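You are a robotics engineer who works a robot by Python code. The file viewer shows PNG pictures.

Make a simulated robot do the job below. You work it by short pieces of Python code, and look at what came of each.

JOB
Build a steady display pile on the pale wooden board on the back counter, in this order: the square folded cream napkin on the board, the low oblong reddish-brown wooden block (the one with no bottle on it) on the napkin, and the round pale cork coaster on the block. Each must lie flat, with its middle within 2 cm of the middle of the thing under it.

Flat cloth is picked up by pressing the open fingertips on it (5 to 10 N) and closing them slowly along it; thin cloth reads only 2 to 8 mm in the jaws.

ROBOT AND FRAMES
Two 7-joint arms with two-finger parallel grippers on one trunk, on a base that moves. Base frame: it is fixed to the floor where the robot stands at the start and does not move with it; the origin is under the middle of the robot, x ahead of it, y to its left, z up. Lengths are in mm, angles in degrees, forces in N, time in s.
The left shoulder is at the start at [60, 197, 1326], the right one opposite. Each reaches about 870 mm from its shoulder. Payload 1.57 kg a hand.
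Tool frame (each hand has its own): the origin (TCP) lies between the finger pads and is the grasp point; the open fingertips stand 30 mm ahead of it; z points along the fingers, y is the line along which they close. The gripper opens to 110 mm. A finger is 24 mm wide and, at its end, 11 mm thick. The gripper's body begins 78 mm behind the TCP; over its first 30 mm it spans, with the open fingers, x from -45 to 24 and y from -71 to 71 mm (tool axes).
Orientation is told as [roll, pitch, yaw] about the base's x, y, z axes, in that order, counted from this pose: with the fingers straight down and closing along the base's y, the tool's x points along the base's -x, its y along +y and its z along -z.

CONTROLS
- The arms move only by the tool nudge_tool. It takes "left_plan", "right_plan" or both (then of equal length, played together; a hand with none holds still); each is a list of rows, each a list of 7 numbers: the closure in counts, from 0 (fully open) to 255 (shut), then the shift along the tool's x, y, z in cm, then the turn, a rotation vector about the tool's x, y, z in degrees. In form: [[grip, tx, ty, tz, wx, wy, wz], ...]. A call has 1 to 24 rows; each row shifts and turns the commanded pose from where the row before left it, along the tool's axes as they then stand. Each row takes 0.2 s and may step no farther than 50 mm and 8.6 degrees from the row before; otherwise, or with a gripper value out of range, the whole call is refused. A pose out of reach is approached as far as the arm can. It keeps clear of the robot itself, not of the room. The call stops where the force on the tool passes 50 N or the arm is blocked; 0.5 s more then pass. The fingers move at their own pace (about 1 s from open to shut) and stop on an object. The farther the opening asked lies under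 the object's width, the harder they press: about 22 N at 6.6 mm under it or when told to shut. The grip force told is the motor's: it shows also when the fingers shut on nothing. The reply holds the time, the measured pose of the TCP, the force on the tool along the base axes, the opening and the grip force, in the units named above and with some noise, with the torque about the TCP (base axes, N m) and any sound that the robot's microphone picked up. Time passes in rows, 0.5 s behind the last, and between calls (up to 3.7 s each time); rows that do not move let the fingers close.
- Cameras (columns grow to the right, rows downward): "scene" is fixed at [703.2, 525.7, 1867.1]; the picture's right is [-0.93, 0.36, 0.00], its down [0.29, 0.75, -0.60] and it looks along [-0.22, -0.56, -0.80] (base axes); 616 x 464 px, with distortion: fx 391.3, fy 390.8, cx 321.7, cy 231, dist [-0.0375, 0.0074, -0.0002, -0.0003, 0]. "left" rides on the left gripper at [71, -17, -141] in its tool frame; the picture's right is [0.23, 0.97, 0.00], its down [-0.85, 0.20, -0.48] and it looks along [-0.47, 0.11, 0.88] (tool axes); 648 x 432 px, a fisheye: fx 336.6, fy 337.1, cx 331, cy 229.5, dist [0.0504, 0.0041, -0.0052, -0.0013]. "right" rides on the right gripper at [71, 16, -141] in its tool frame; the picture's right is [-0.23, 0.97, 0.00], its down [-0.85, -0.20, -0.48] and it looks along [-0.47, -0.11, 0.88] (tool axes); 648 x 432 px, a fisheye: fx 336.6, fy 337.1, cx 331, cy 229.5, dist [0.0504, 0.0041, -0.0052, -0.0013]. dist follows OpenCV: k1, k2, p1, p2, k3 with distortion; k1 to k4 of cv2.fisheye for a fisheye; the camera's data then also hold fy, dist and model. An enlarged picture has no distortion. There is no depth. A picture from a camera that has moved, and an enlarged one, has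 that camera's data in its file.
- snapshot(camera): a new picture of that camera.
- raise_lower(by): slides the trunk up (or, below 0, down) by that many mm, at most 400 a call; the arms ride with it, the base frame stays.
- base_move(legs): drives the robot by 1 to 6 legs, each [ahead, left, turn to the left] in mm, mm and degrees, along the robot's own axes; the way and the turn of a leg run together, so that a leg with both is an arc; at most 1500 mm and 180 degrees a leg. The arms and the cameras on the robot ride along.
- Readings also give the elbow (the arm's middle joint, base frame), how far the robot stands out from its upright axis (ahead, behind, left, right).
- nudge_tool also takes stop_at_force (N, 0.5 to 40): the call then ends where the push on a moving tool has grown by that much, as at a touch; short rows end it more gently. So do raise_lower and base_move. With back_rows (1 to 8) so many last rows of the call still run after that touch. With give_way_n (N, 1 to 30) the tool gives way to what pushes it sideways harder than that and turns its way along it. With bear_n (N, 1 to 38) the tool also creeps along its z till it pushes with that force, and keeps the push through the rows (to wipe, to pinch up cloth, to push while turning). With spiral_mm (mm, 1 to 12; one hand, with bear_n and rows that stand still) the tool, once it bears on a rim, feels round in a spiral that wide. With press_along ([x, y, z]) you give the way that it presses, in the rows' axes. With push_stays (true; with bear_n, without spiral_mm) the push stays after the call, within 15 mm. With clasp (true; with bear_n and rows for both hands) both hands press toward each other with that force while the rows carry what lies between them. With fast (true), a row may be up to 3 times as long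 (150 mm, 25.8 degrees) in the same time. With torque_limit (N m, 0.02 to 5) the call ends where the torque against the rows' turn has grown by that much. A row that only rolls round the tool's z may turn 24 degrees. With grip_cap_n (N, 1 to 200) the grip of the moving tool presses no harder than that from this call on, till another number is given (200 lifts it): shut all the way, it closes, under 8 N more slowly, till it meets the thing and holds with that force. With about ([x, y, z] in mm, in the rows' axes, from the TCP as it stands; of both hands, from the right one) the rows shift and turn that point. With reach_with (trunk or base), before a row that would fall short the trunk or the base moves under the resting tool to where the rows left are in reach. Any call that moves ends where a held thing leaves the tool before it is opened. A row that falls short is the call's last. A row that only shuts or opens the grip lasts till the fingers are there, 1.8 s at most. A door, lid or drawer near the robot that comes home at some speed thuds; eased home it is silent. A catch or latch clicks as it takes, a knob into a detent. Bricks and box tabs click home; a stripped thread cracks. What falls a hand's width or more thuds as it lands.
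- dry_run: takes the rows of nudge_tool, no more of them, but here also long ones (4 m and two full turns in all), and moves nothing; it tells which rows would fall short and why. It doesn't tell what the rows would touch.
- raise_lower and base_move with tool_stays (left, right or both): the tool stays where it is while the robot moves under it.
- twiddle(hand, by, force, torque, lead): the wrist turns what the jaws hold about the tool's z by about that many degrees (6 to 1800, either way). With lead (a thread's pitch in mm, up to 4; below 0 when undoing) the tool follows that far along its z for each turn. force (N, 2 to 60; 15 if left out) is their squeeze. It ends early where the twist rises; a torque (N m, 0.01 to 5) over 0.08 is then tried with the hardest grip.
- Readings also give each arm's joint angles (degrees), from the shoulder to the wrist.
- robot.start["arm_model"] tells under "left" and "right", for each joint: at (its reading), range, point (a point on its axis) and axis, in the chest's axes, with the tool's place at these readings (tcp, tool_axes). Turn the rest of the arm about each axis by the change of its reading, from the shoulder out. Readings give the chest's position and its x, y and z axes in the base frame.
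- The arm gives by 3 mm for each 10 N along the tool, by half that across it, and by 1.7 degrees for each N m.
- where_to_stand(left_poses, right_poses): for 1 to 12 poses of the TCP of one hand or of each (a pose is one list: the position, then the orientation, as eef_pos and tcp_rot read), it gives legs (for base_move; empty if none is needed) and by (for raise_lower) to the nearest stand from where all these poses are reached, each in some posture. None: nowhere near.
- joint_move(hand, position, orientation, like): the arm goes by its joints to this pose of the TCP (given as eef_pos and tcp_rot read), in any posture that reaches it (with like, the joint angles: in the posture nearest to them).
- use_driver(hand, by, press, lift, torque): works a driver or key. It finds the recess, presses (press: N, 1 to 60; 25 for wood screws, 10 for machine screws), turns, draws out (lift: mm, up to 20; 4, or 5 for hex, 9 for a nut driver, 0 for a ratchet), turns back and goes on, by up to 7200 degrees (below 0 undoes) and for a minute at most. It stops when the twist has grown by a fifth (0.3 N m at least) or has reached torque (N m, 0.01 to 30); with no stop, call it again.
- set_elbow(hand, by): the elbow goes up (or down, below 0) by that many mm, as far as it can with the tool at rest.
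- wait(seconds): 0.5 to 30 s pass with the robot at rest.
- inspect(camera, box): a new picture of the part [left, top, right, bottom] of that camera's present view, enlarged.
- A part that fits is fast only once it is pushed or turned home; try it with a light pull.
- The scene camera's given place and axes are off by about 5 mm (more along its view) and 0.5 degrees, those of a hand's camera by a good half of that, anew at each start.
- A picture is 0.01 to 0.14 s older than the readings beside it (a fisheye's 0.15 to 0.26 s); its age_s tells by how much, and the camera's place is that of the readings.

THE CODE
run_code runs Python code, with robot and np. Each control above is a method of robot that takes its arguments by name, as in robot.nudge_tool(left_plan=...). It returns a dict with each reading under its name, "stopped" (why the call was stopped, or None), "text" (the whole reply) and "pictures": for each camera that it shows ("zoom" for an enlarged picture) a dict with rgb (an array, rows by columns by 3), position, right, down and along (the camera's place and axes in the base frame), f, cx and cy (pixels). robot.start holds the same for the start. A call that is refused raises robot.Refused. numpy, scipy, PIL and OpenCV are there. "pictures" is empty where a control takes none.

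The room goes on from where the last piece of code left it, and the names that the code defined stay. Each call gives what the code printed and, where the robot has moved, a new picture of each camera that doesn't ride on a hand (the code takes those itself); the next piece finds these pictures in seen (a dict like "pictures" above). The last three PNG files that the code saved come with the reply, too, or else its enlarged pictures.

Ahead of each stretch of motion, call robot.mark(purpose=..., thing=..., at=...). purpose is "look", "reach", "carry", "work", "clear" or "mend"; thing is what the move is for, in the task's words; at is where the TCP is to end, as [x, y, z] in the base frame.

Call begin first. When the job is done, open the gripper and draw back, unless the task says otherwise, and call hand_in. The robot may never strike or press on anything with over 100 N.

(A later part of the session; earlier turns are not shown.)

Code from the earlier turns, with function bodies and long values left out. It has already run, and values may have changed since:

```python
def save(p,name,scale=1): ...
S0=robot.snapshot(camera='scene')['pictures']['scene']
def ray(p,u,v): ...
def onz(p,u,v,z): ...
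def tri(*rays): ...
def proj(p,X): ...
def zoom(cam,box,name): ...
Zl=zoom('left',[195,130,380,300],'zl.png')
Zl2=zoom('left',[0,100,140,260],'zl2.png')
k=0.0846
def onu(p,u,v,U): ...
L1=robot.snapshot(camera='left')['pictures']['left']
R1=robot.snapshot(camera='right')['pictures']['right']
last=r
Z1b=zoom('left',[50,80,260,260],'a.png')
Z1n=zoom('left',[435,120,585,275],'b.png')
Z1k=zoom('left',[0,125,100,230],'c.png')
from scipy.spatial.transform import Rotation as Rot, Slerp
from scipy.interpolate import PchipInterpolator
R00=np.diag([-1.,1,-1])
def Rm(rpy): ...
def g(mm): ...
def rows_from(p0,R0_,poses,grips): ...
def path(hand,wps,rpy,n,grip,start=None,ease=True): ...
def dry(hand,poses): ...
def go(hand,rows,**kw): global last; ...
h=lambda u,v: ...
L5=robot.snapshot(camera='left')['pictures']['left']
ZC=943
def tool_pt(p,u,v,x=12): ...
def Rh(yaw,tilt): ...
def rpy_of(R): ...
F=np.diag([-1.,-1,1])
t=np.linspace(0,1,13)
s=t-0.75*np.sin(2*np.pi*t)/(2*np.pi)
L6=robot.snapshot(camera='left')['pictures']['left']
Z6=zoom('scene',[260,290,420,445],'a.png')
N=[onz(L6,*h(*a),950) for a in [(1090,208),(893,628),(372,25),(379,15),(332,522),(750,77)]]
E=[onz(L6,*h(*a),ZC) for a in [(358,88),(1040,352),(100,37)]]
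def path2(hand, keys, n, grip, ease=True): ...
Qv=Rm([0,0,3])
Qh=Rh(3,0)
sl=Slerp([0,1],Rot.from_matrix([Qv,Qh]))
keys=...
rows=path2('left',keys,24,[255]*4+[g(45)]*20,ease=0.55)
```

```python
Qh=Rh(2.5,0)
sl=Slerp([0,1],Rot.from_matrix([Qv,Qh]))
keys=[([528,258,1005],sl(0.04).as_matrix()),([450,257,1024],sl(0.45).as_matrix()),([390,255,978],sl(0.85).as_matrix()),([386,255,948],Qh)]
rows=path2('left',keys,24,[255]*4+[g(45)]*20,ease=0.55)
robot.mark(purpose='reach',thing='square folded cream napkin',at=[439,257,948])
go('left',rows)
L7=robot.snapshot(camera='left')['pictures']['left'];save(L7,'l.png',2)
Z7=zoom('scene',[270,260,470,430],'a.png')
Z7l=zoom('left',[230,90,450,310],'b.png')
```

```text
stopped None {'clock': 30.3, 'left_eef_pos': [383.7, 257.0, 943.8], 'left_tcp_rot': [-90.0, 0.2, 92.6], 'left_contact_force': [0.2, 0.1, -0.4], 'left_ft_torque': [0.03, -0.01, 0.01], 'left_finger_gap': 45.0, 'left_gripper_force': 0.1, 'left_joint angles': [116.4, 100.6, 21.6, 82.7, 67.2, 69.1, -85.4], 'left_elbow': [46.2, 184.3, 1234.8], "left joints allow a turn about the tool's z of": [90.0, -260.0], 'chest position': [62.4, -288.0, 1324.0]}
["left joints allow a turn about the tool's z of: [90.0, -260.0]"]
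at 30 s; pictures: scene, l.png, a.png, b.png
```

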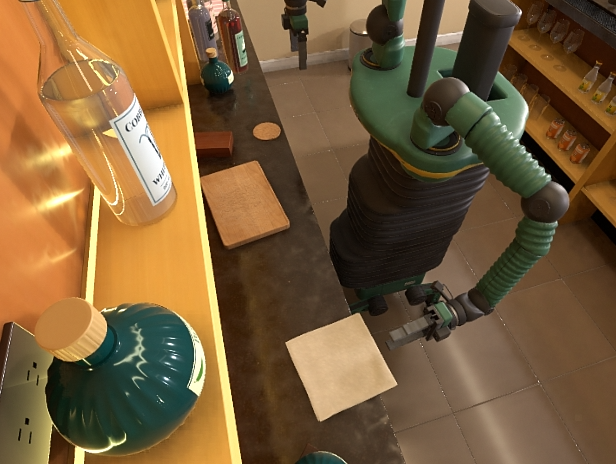

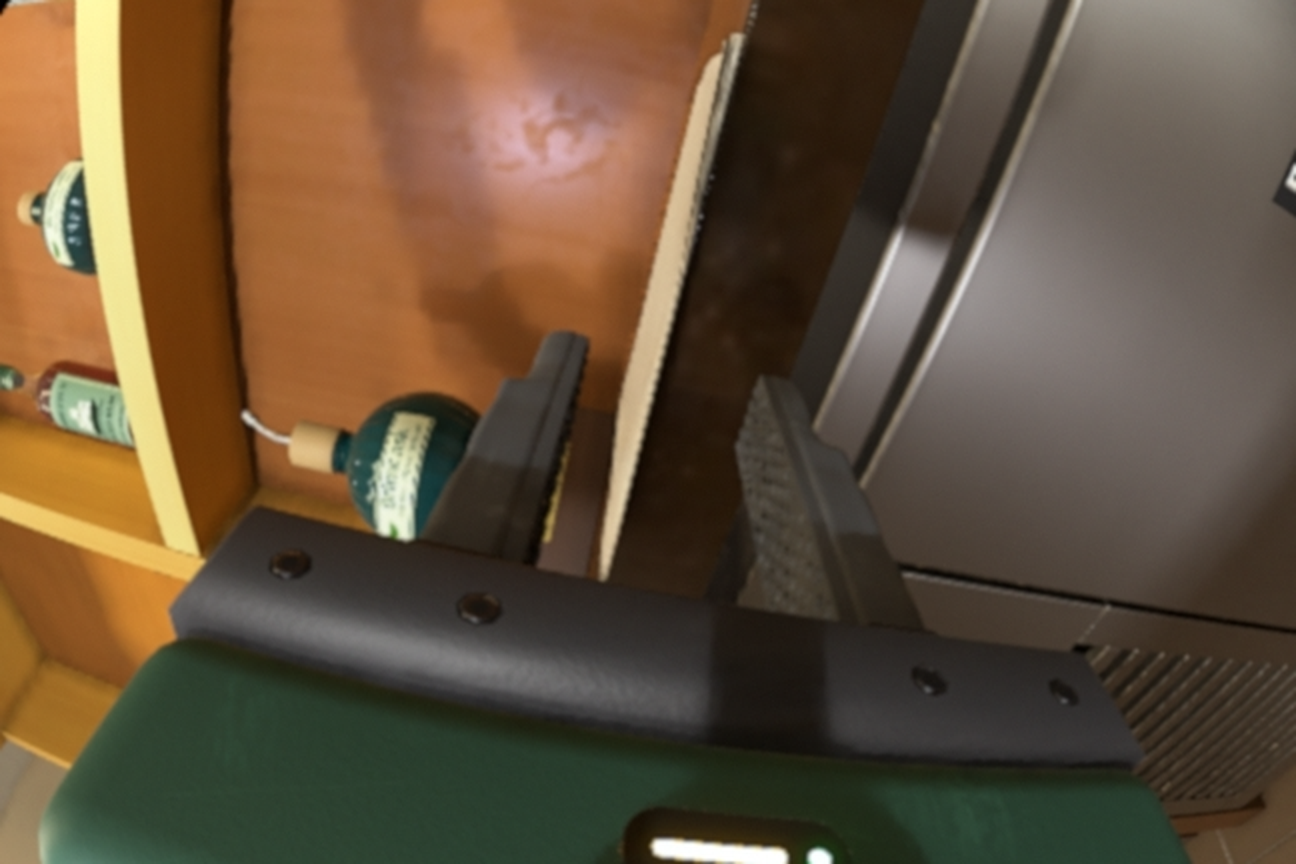

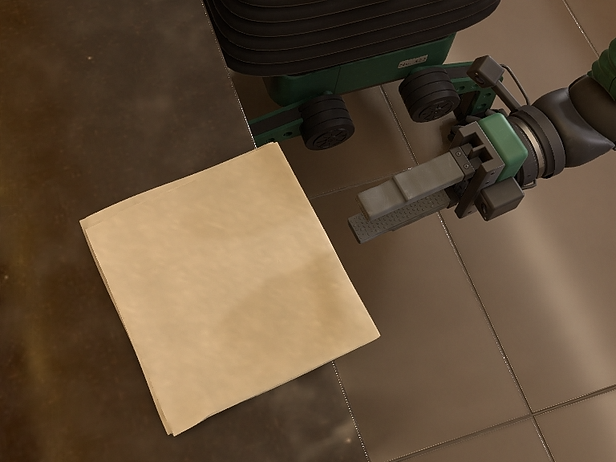

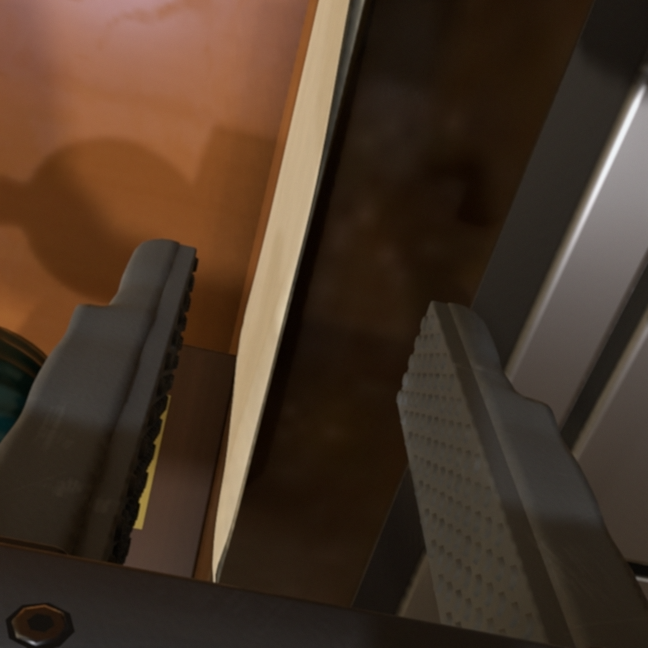

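```python
def onplane(p,u,v,P,n):
    o,d=ray(p,u,v);n=np.array(n,float);return o+d*((np.array(P)-o)@n)/(d@n)
nn=[1,0.044,0]
print('napkin near edge',[onplane(Z7l,*a,[445,257,0],nn) for a in [(364,0),(350,0),(310,220),(306,220),(272,380),(245,480),(220,575)]])
print('counter edge',[onu(L7,*h(*a),455) for a in [(753,8),(748,35),(921,3),(800,355)]])
print('wall/counter',[onu(Z7l,*a,860) for a in [(306,0),(268,180)]])
print('finger',[tool_pt(Z7l,*a) for a in [(196,249),(432,302)]])
```

```text
napkin near edge [array([447.6, 196.9, 943.8]), array([447.6, 197.6, 946.6]), array([445.6, 243.2, 943.7]), array([445.6, 243.4, 944.6]), array([443.8, 284.2, 943.3]), array([442.5, 314.1, 943.8]), array([441.1, 346.2, 944.2])]
counter edge [array([467.4, 146.4, 942.2]), array([468.1, 154.8, 941.5]), array([465.9, 128.4, 893. ]), array([476.7, 256.2, 892.3])]
wall/counter [array([880.9, 247.4, 944.9]), array([891.2, 369.1, 943.4])]
finger [array([ 12. , -22.7,  38.4]), array([12. , 27.1, 38.2])]
at 30 s; pictures: none, as the robot has not moved
```

```python
rows=path2('left',[([439,257.5,946.5],Qh)],7,[g(45)]*3+[g(40),g(35),g(30),g(25)])
rows+=[[g(x),0,0,0,0,0,0] for x in (19,13,6,0,0)]
go('left',rows,stop_at_force=8)
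L8=robot.snapshot(camera='left')['pictures']['left'];save(L8,'l.png',2)
Z8=zoom('scene',[270,260,470,430],'a.png')
```

```text
stopped None {'clock': 34.4, 'left_eef_pos': [440.5, 256.7, 947.7], 'left_tcp_rot': [-90.7, 0.0, 92.3], 'left_contact_force': [1.0, -0.4, 5.8], 'left_mean force': [0.31, 0.18, 2.12], 'left_ft_torque': [0.0, -0.14, 0.0], 'left_finger_gap': 6.5, 'left_gripper_force': 22.1, 'left_joint angles': [111.4, 102.7, 26.7, 81.4, 70.5, 64.4, -86.3], 'left_elbow': [74.6, 188.3, 1227.7], "left joints allow a turn about the tool's z of": [100.0, -260.0], 'chest position': [62.0, -289.9, 1324.4]}
["left joints allow a turn about the tool's z of: [100.0, -260.0]"]
at 34 s; pictures: scene, l.png, a.png
```

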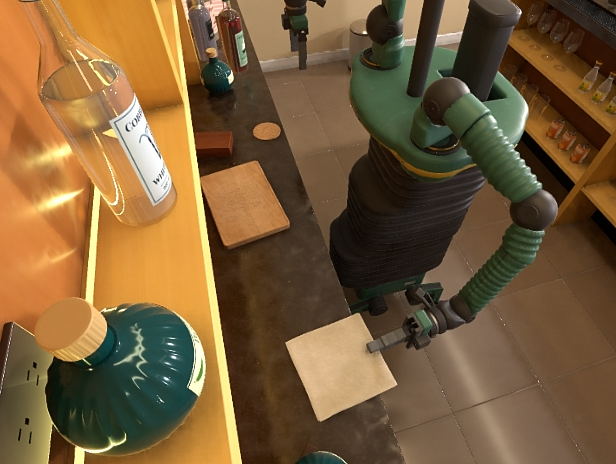

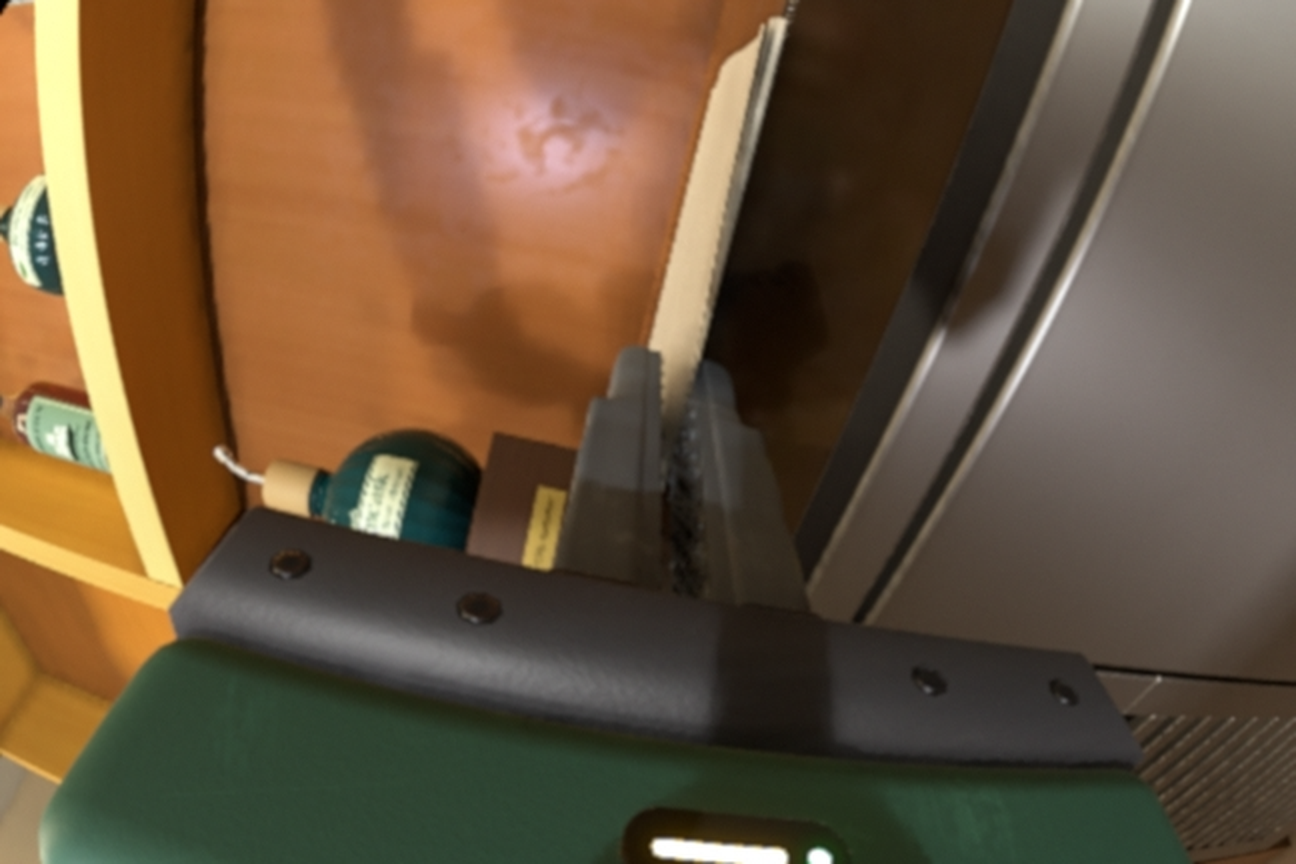

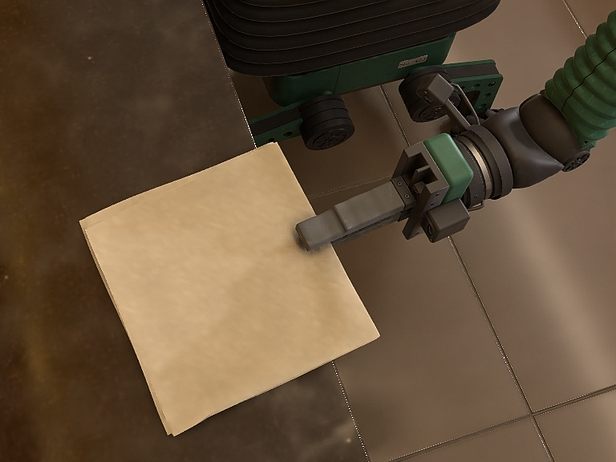

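```python
print('bin',onz(S0,368,72,0),'wall',onz(S0,300,68,0))
rows=path2('left',[([441,254,975],Qh),([452,200,1005],Rh(2.8,0)),([472,84,1005],Rh(3.3,0))],14,255)
print(robot.dry_run(left_plan=rows)['text'])
robot.mark(purpose='carry',thing='square folded cream napkin',at=[499,-316,966])
go('left',rows)
L9=robot.snapshot(camera='left')['pictures']['left'];save(L9,'l.png',2)
```

```text
bin [ -783.8 -2208.4     0. ] wall [ -259.7 -2477.7     0. ]
every row is in reach
stopped None {'clock': 37.5, 'left_eef_pos': [473.6, 84.4, 1001.4], 'left_tcp_rot': [-89.5, 0.1, 93.1], 'left_contact_force': [0.2, -0.4, -0.5], 'left_ft_torque': [-0.01, 0.03, -0.02], 'left_finger_gap': 6.5, 'left_gripper_force': 21.6, 'left_joint angles': [112.5, 99.7, 25.0, 119.7, 91.3, 59.1, -126.7], 'left_elbow': [64.9, 191.5, 1242.9], "left joints allow a turn about the tool's z of": [40.0, -300.0], 'chest position': [62.4, -289.6, 1324.6]}
["left joints allow a turn about the tool's z of: [40.0, -300.0]"]
at 38 s; pictures: scene, l.png
```

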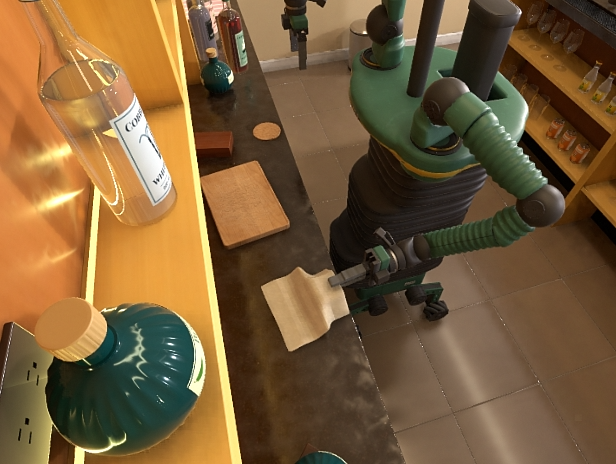

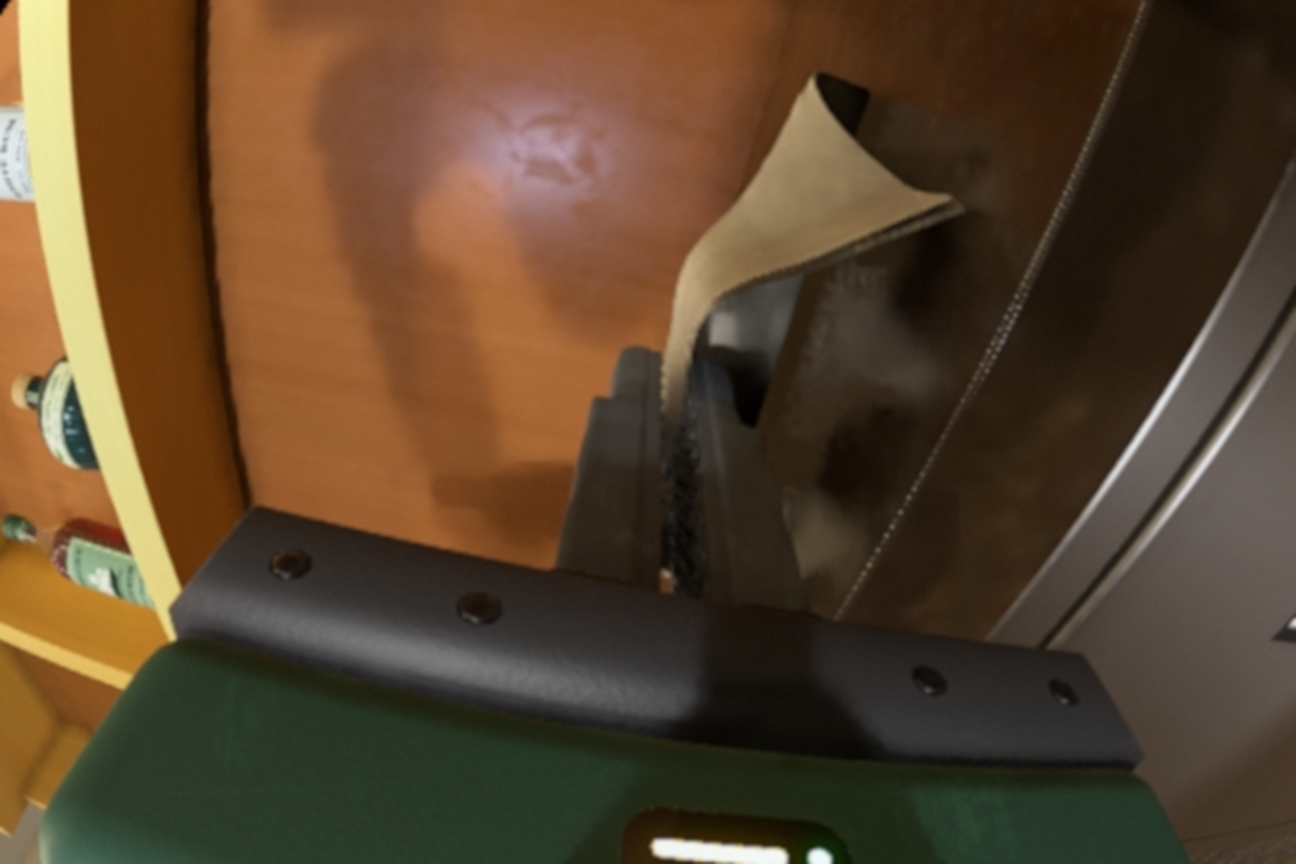

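```python
def zoom2(cam,box,name):
    p=robot.inspect(camera=cam,box=box)['pictures']['zoom']; save(p,name,2); return p
Z9=zoom2('scene',[250,250,390,360],'a.png')
Z9l=zoom2('left',[310,20,510,240],'b.png')
R9=robot.snapshot(camera='right')['pictures']['right'];save(R9,'r.png',2)
print('shelf lower front edge',[tri(ray(L7,*h(200,556)),ray(L8,*h(181,586)),ray(L9,*h(180,600)))])
for U in (690,700,710,720): print(U,[onu(L7,*h(*a),U) for a in [(121,100),(150,380),(78,100),(118,380)]])
print([onu(L7,*h(*a),860) for a in [(229,100),(243,380)]])
for z in (1440,1470,1500):
    f=[onz(S0,*a,z) for a in [(188,103),(204,200),(241,460)]];print(z,[round(x[0]-k*x[1]) for x in f])
```

```text
shelf lower front edge [(array([1628.4, 1697.1, 2174.7]), [45.930590743647535, 50.73232117229824, 60.317683933494784])]
690 [array([ 709.6,  232.2, 1384.1]), array([ 731.5,  490.7, 1389.5]), array([ 709.7,  232.9, 1434.3]), array([ 732.2,  499.3, 1433.4])]
700 [array([ 719.7,  233.4, 1393.4]), array([ 742.1,  497.5, 1398.9]), array([ 719.8,  234.1, 1444.7]), array([ 742.8,  506.3, 1443.7])]
710 [array([ 729.8,  234.6, 1402.6]), array([ 752.7,  504.4, 1408.3]), array([ 729.9,  235.3, 1455.1]), array([ 753.4,  513.4, 1454. ])]
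720 [array([ 739.9,  235.8, 1411.9]), array([ 763.2,  511.2, 1417.7]), array([ 740. ,  236.5, 1465.4]), array([ 764. ,  520.4, 1464.4])]
[array([ 880.9,  246.7, 1393.3]), array([ 908.7,  576.1, 1396.2])]
1440 [721, 718, 721]
1470 [716, 713, 716]
1500 [712, 709, 712]
at 38 s; pictures: a.png, b.png, r.png
```

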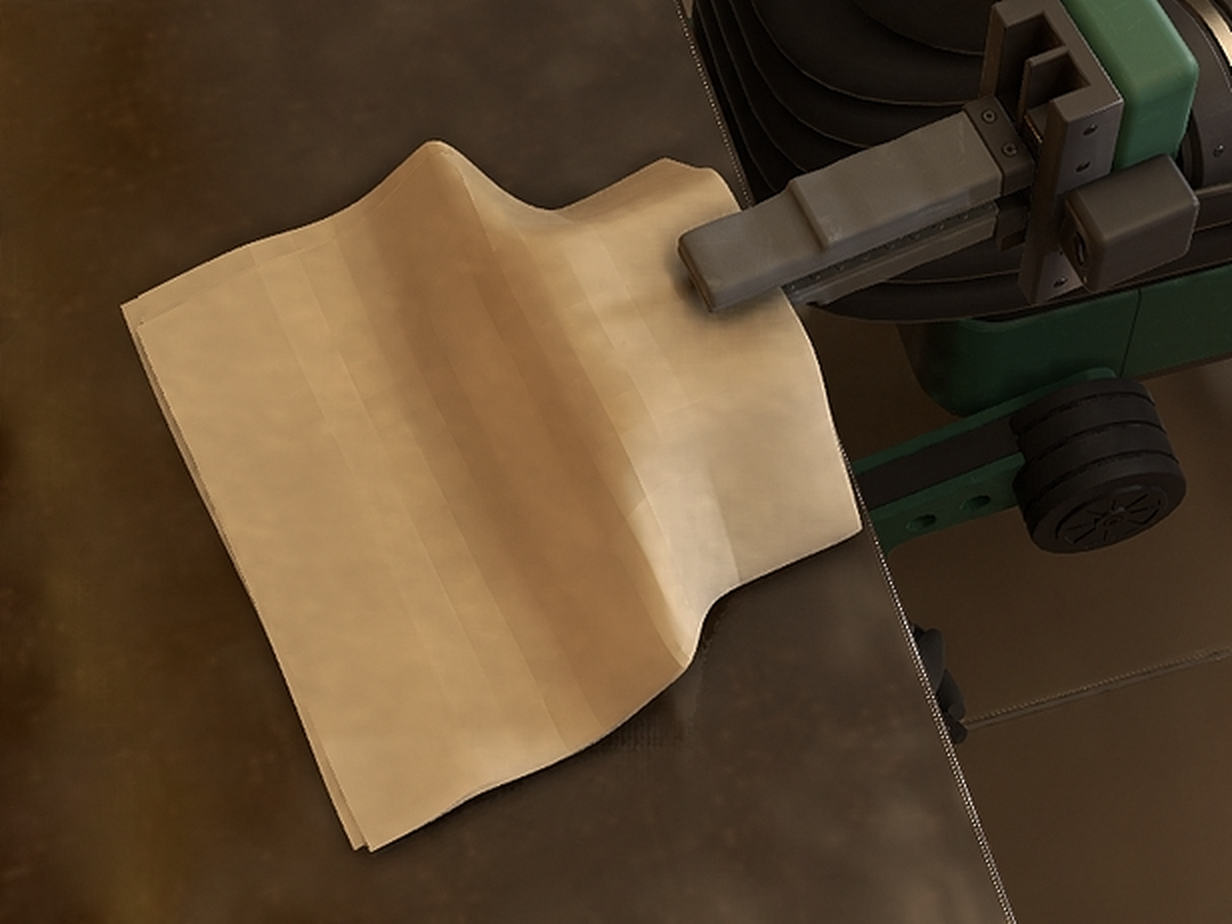

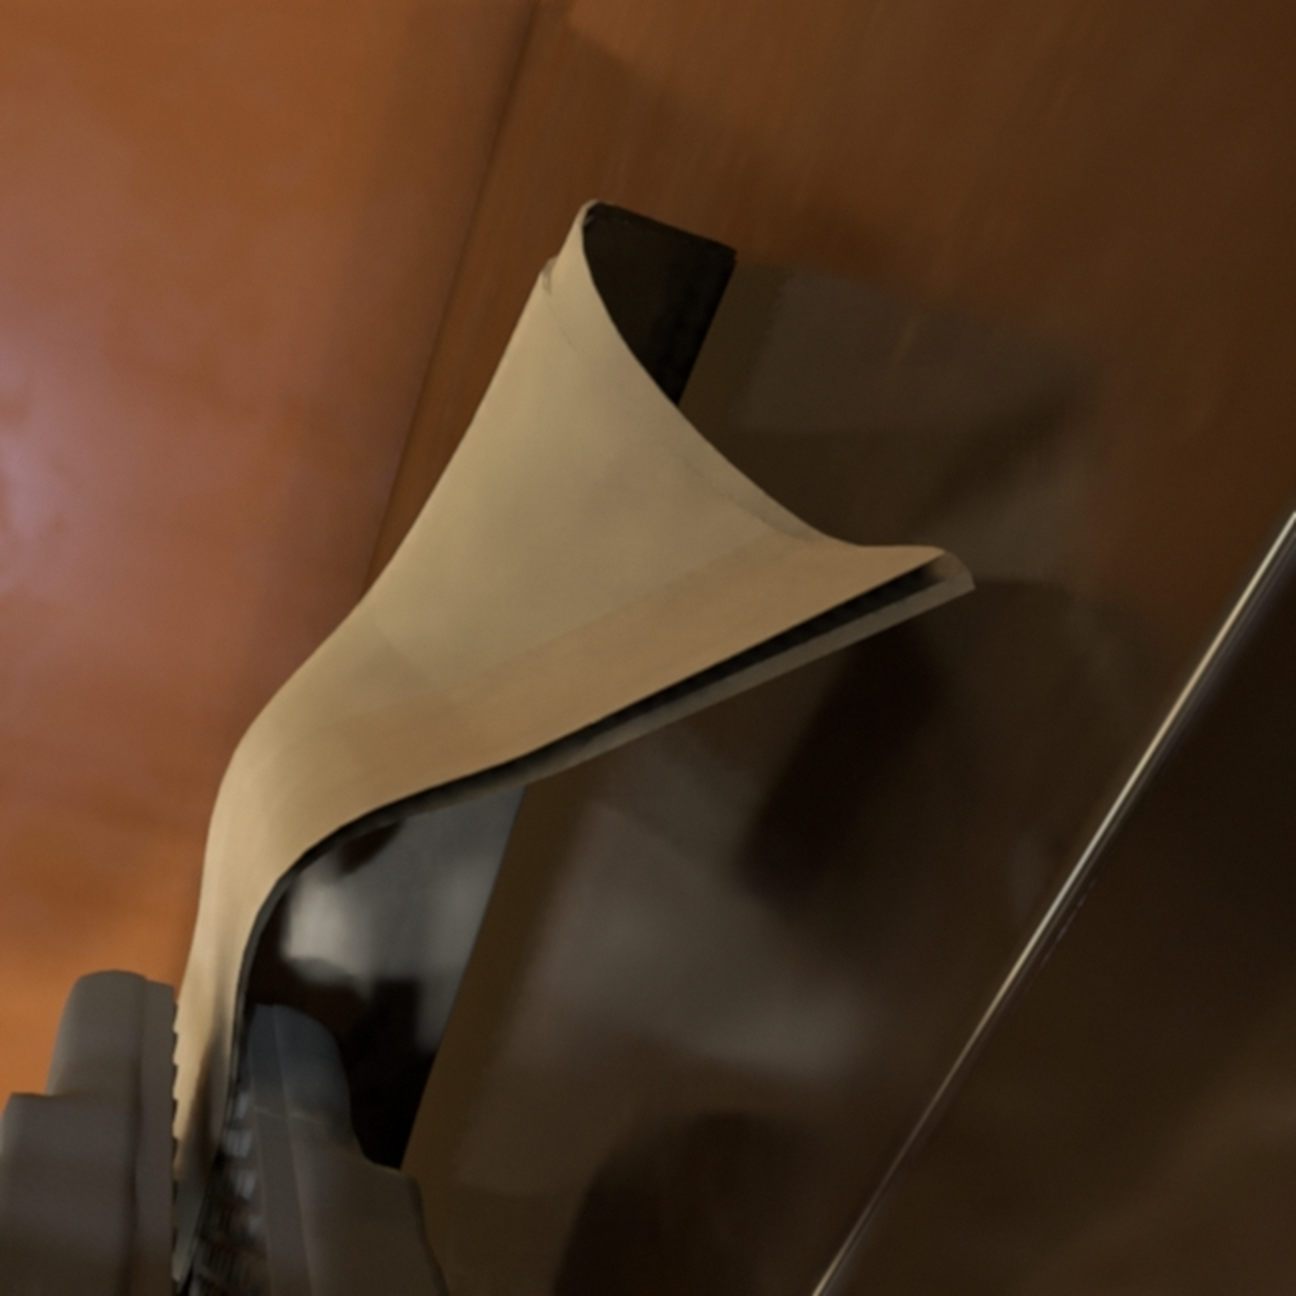

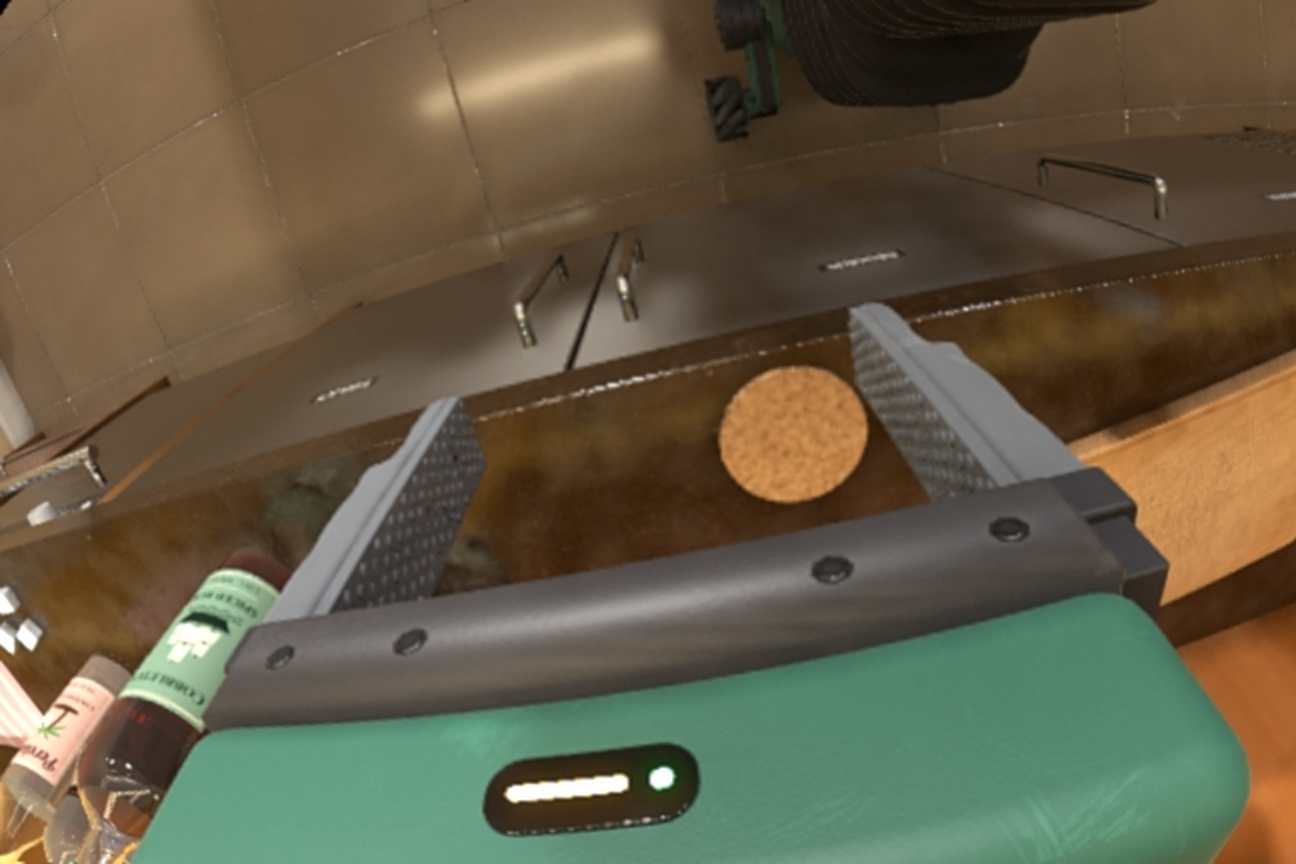

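```python
Qp=Rh(3.3,0)
for tl in (0,20):
    e=rpy_of(Rh(3.3,tl))
    print(dry('left',[[500,84,1080,*e],[590,88,1150,*e],[690,91,1130,*e],[680,90,1095,*e],[600,86,1050,*e],[540,82,970,*e],[500,80,970,*e]]))
rows=path2('left',[([495,84,1070],Rh(3.3,4)),([545,86,1125],Rh(3.3,10)),([610,88,1155],Rh(3.3,15))],12,255)
d=robot.dry_run(left_plan=rows)['text'];print(d)
if d.startswith('every row'):
    go('left',rows)
    L10=robot.snapshot(camera='left')['pictures']['left'];save(L10,'l.png',2)
    Z10=zoom2('scene',[210,200,370,330],'a.png')
    Z10r=zoom2('right',[500,200,648,400],'b.png')
```

```text
every row is in reach
every row is in reach
every row is in reach
stopped None {'clock': 41.0, 'left_eef_pos': [609.3, 88.8, 1157.3], 'left_tcp_rot': [-75.3, 0.0, 93.5], 'left_contact_force': [1.1, 0.1, 0.0], 'left_ft_torque': [0.0, 0.03, 0.05], 'left_finger_gap': 6.5, 'left_gripper_force': 22.1, 'left_joint angles': [95.8, 68.8, 55.9, 133.8, 151.9, 44.7, -138.9], 'left_elbow': [164.8, 196.7, 1421.2], "left joints allow a turn about the tool's z of": [130.0, -330.0], 'chest position': [63.5, -290.6, 1324.4]}
["left joints allow a turn about the tool's z of: [130.0, -330.0]"]
at 41 s; pictures: scene, l.png, a.png, b.png
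```

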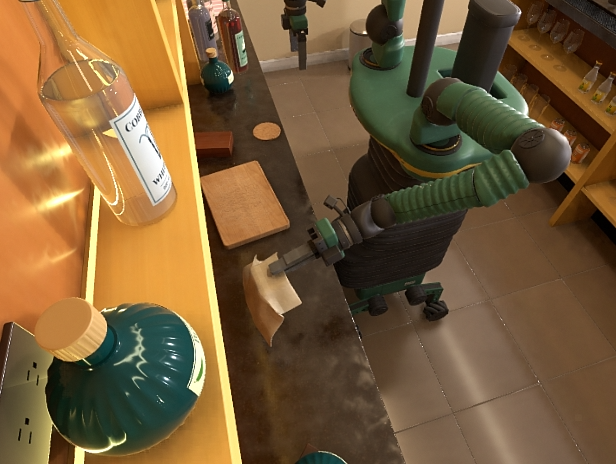

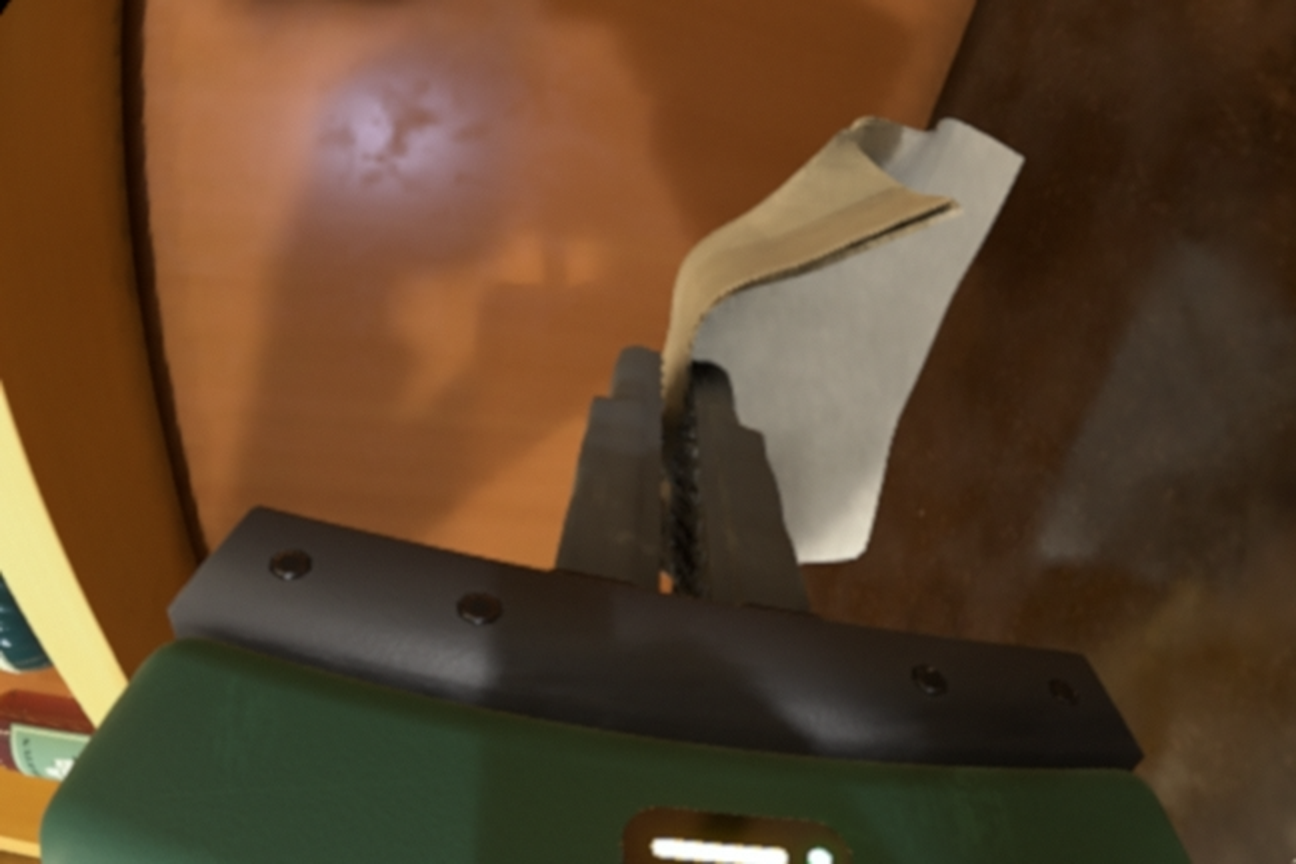

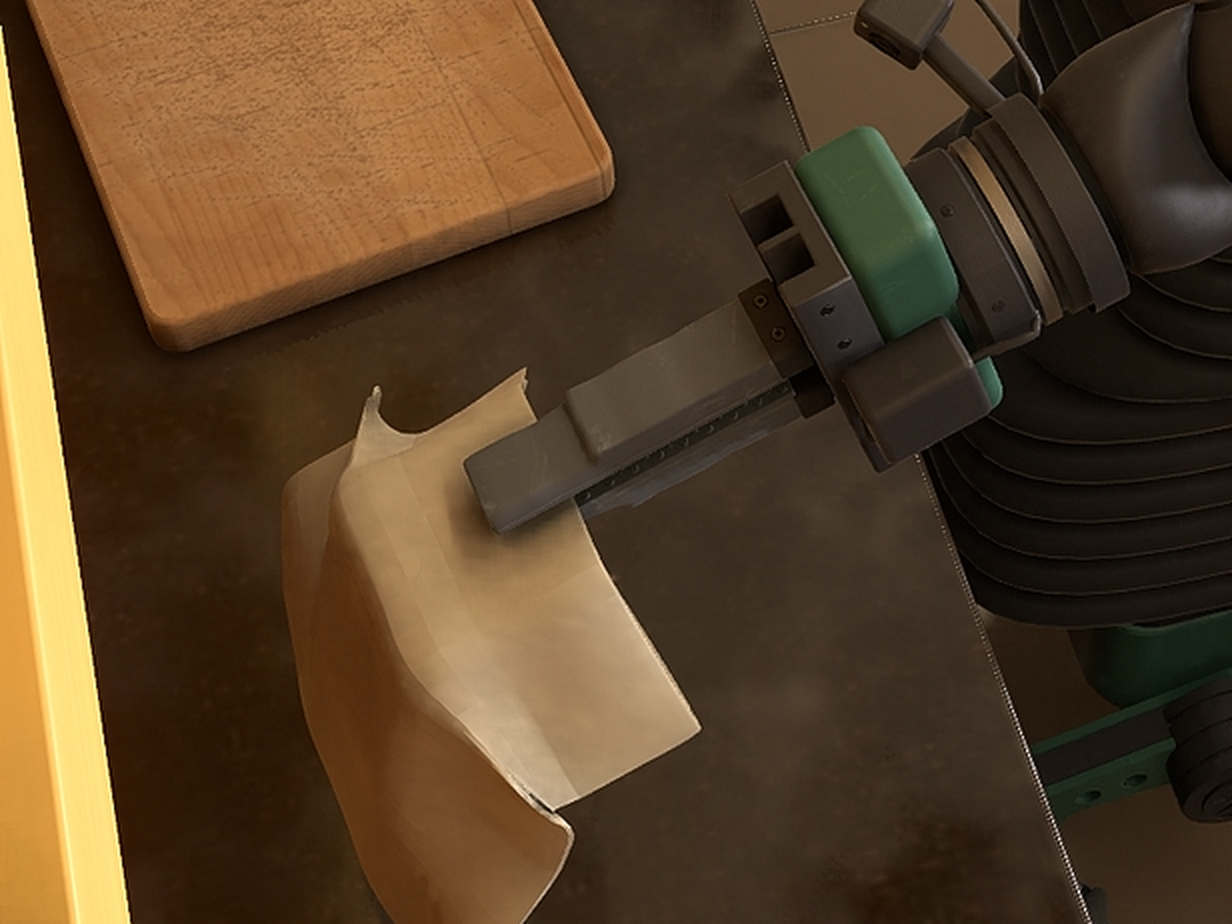

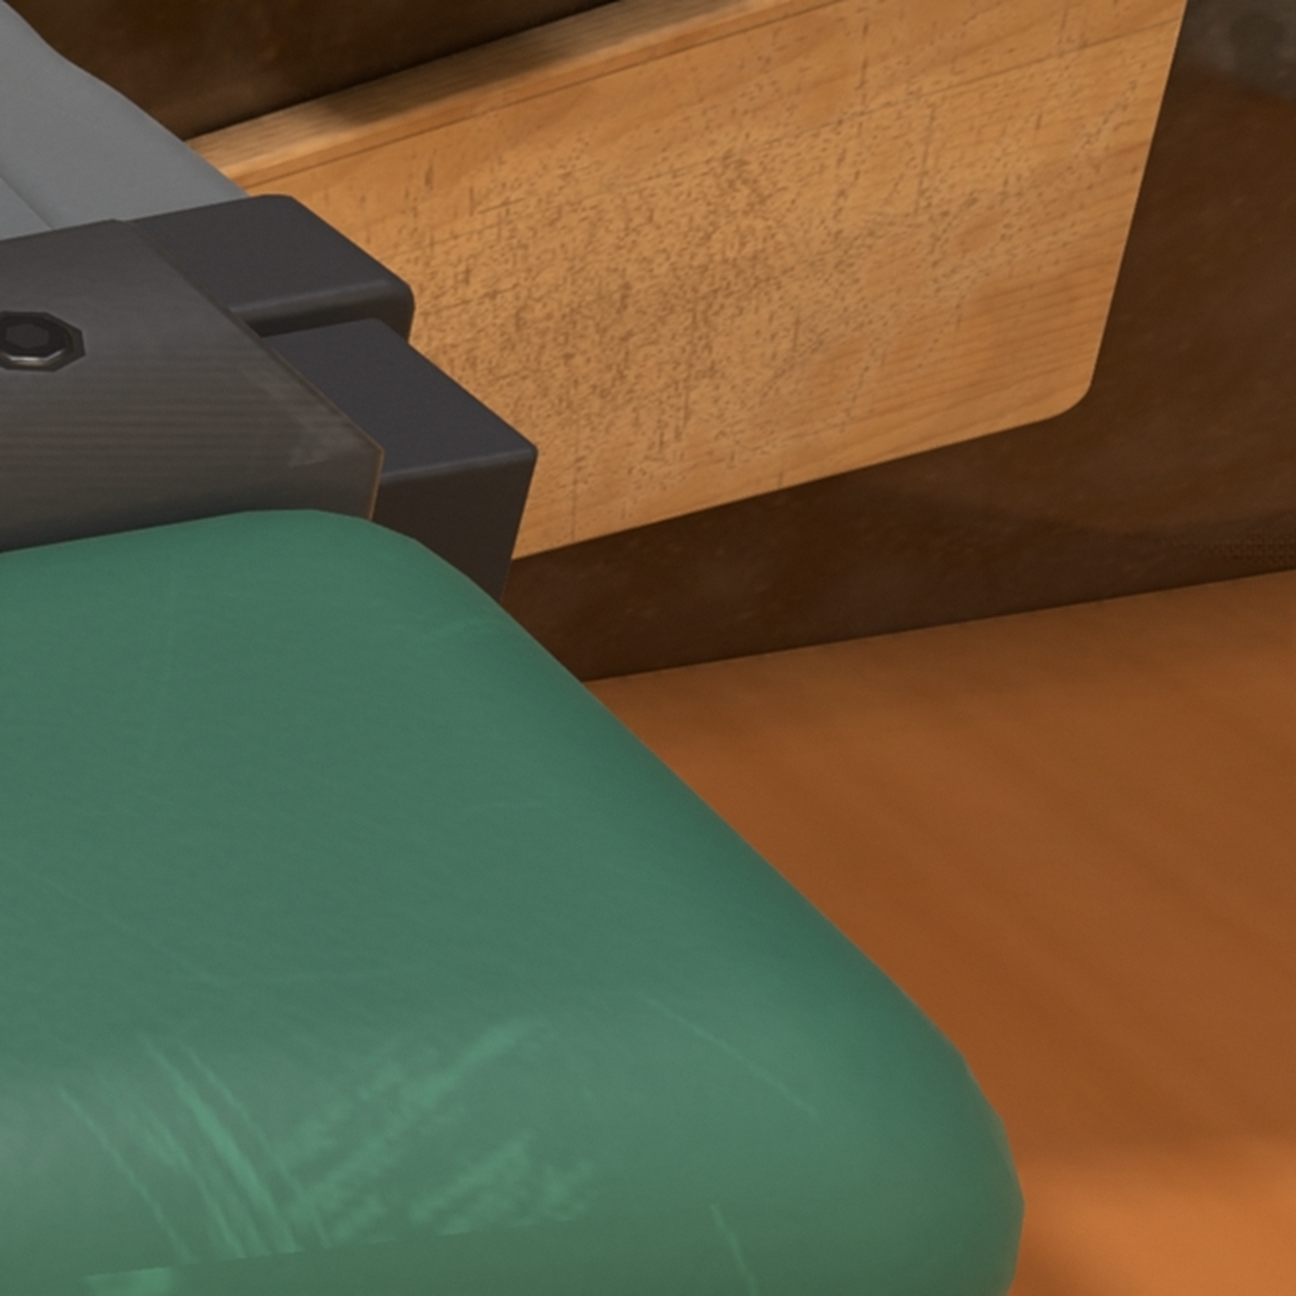

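```python
S10=seen['scene']
print(tri(ray(L10,*h(1024,158)),ray(Z10,*h(287,482))))
print(tri(ray(L10,*h(865,555)),ray(S10,271,346)))
print(tri(ray(L10,*h(960,207)),ray(Z10,*h(525,370))))
Z10b=zoom2('scene',[225,240,345,355],'a.png')
Z10l=zoom2('left',[320,45,530,295],'b.png')
```

```text
(array([ 697.8,  -13. , 1016.6]), [11.504356243086342, 11.504356243086475])
(array([ 693.1,  191.8, 1003.1]), [3.541897787977182, 3.541897787977052])
(array([ 616.9,   16.5, 1098.3]), [2.4699794819111034, 2.469979481910968])
at 41 s; pictures: a.png, b.png
```

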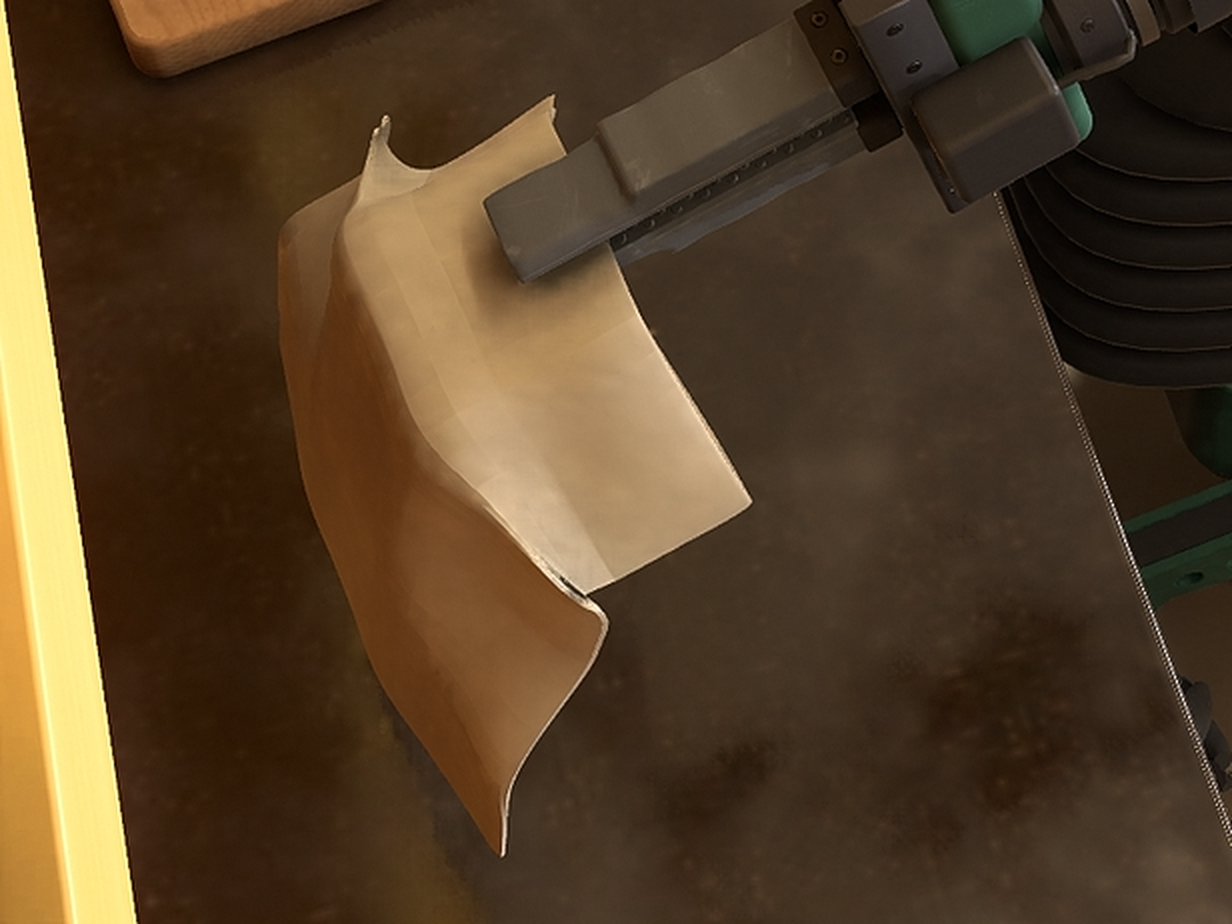

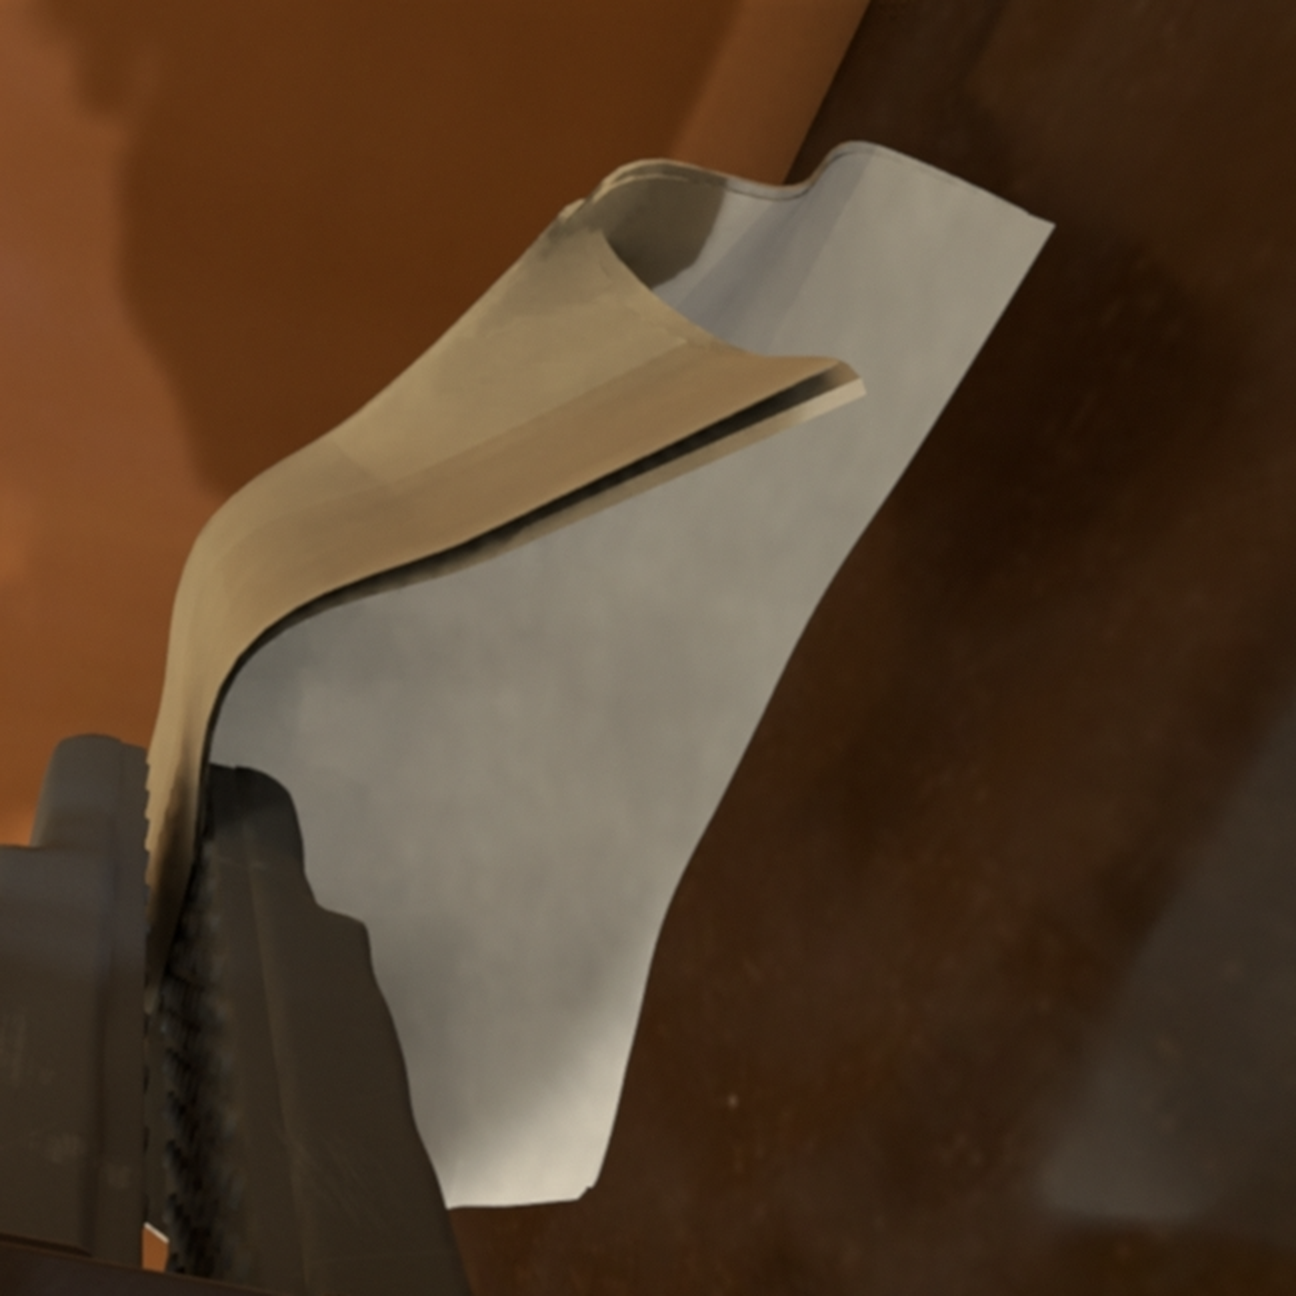

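```python
last=robot.base_move(legs=[[0,-400,0]])
print(last['text'])
L11=robot.snapshot(camera='left')['pictures']['left'];save(L11,'l.png',2)
Z11=zoom2('scene',[170,90,350,260],'a.png')
```

```text
clock: 44.1
left_eef_pos: [573.5, -309.1, 1158.4]
left_tcp_rot: [-74.9, -0.4, 93.5]
left_contact_force: [-0.2, -0.1, -0.3]
left_ft_torque: [0.02, 0.0, -0.02]
left_finger_gap: 6.5
left_gripper_force: 22.1
left_joint angles: [95.2, 68.0, 55.9, 134.1, 153.3, 45.3, -139.3]
left_elbow: [133.2, -196.8, 1423.4]
right_eef_pos: [281.0, -1054.8, 1202.3]
right_tcp_rot: [0.0, 0.1, -5.5]
right_contact_force: [0.7, 0.5, 0.2]
right_ft_torque: [0.01, -0.02, 0.0]
right_finger_gap: 110.3
right_gripper_force: 0.0
right_joint angles: [7.9, -1.7, -24.0, 135.9, -1.0, 45.7, -31.2]
right_elbow: [81.5, -904.9, 1638.1]
trunk travel left (down, up): [-820.0, 170.0]
robot x, y, heading: [25.2, -681.7, -5.9]
stands out: [544.0, 325.0, 568.0, 413.0]
chest position: [26.2, -682.6, 1324.4]
chest axes: [[0.9952, -0.0983, -0.0011], [0.0983, 0.9952, -0.0003], [0.0011, 0.0002, 1.0]]
at 44 s; pictures: scene, l.png, a.png
```

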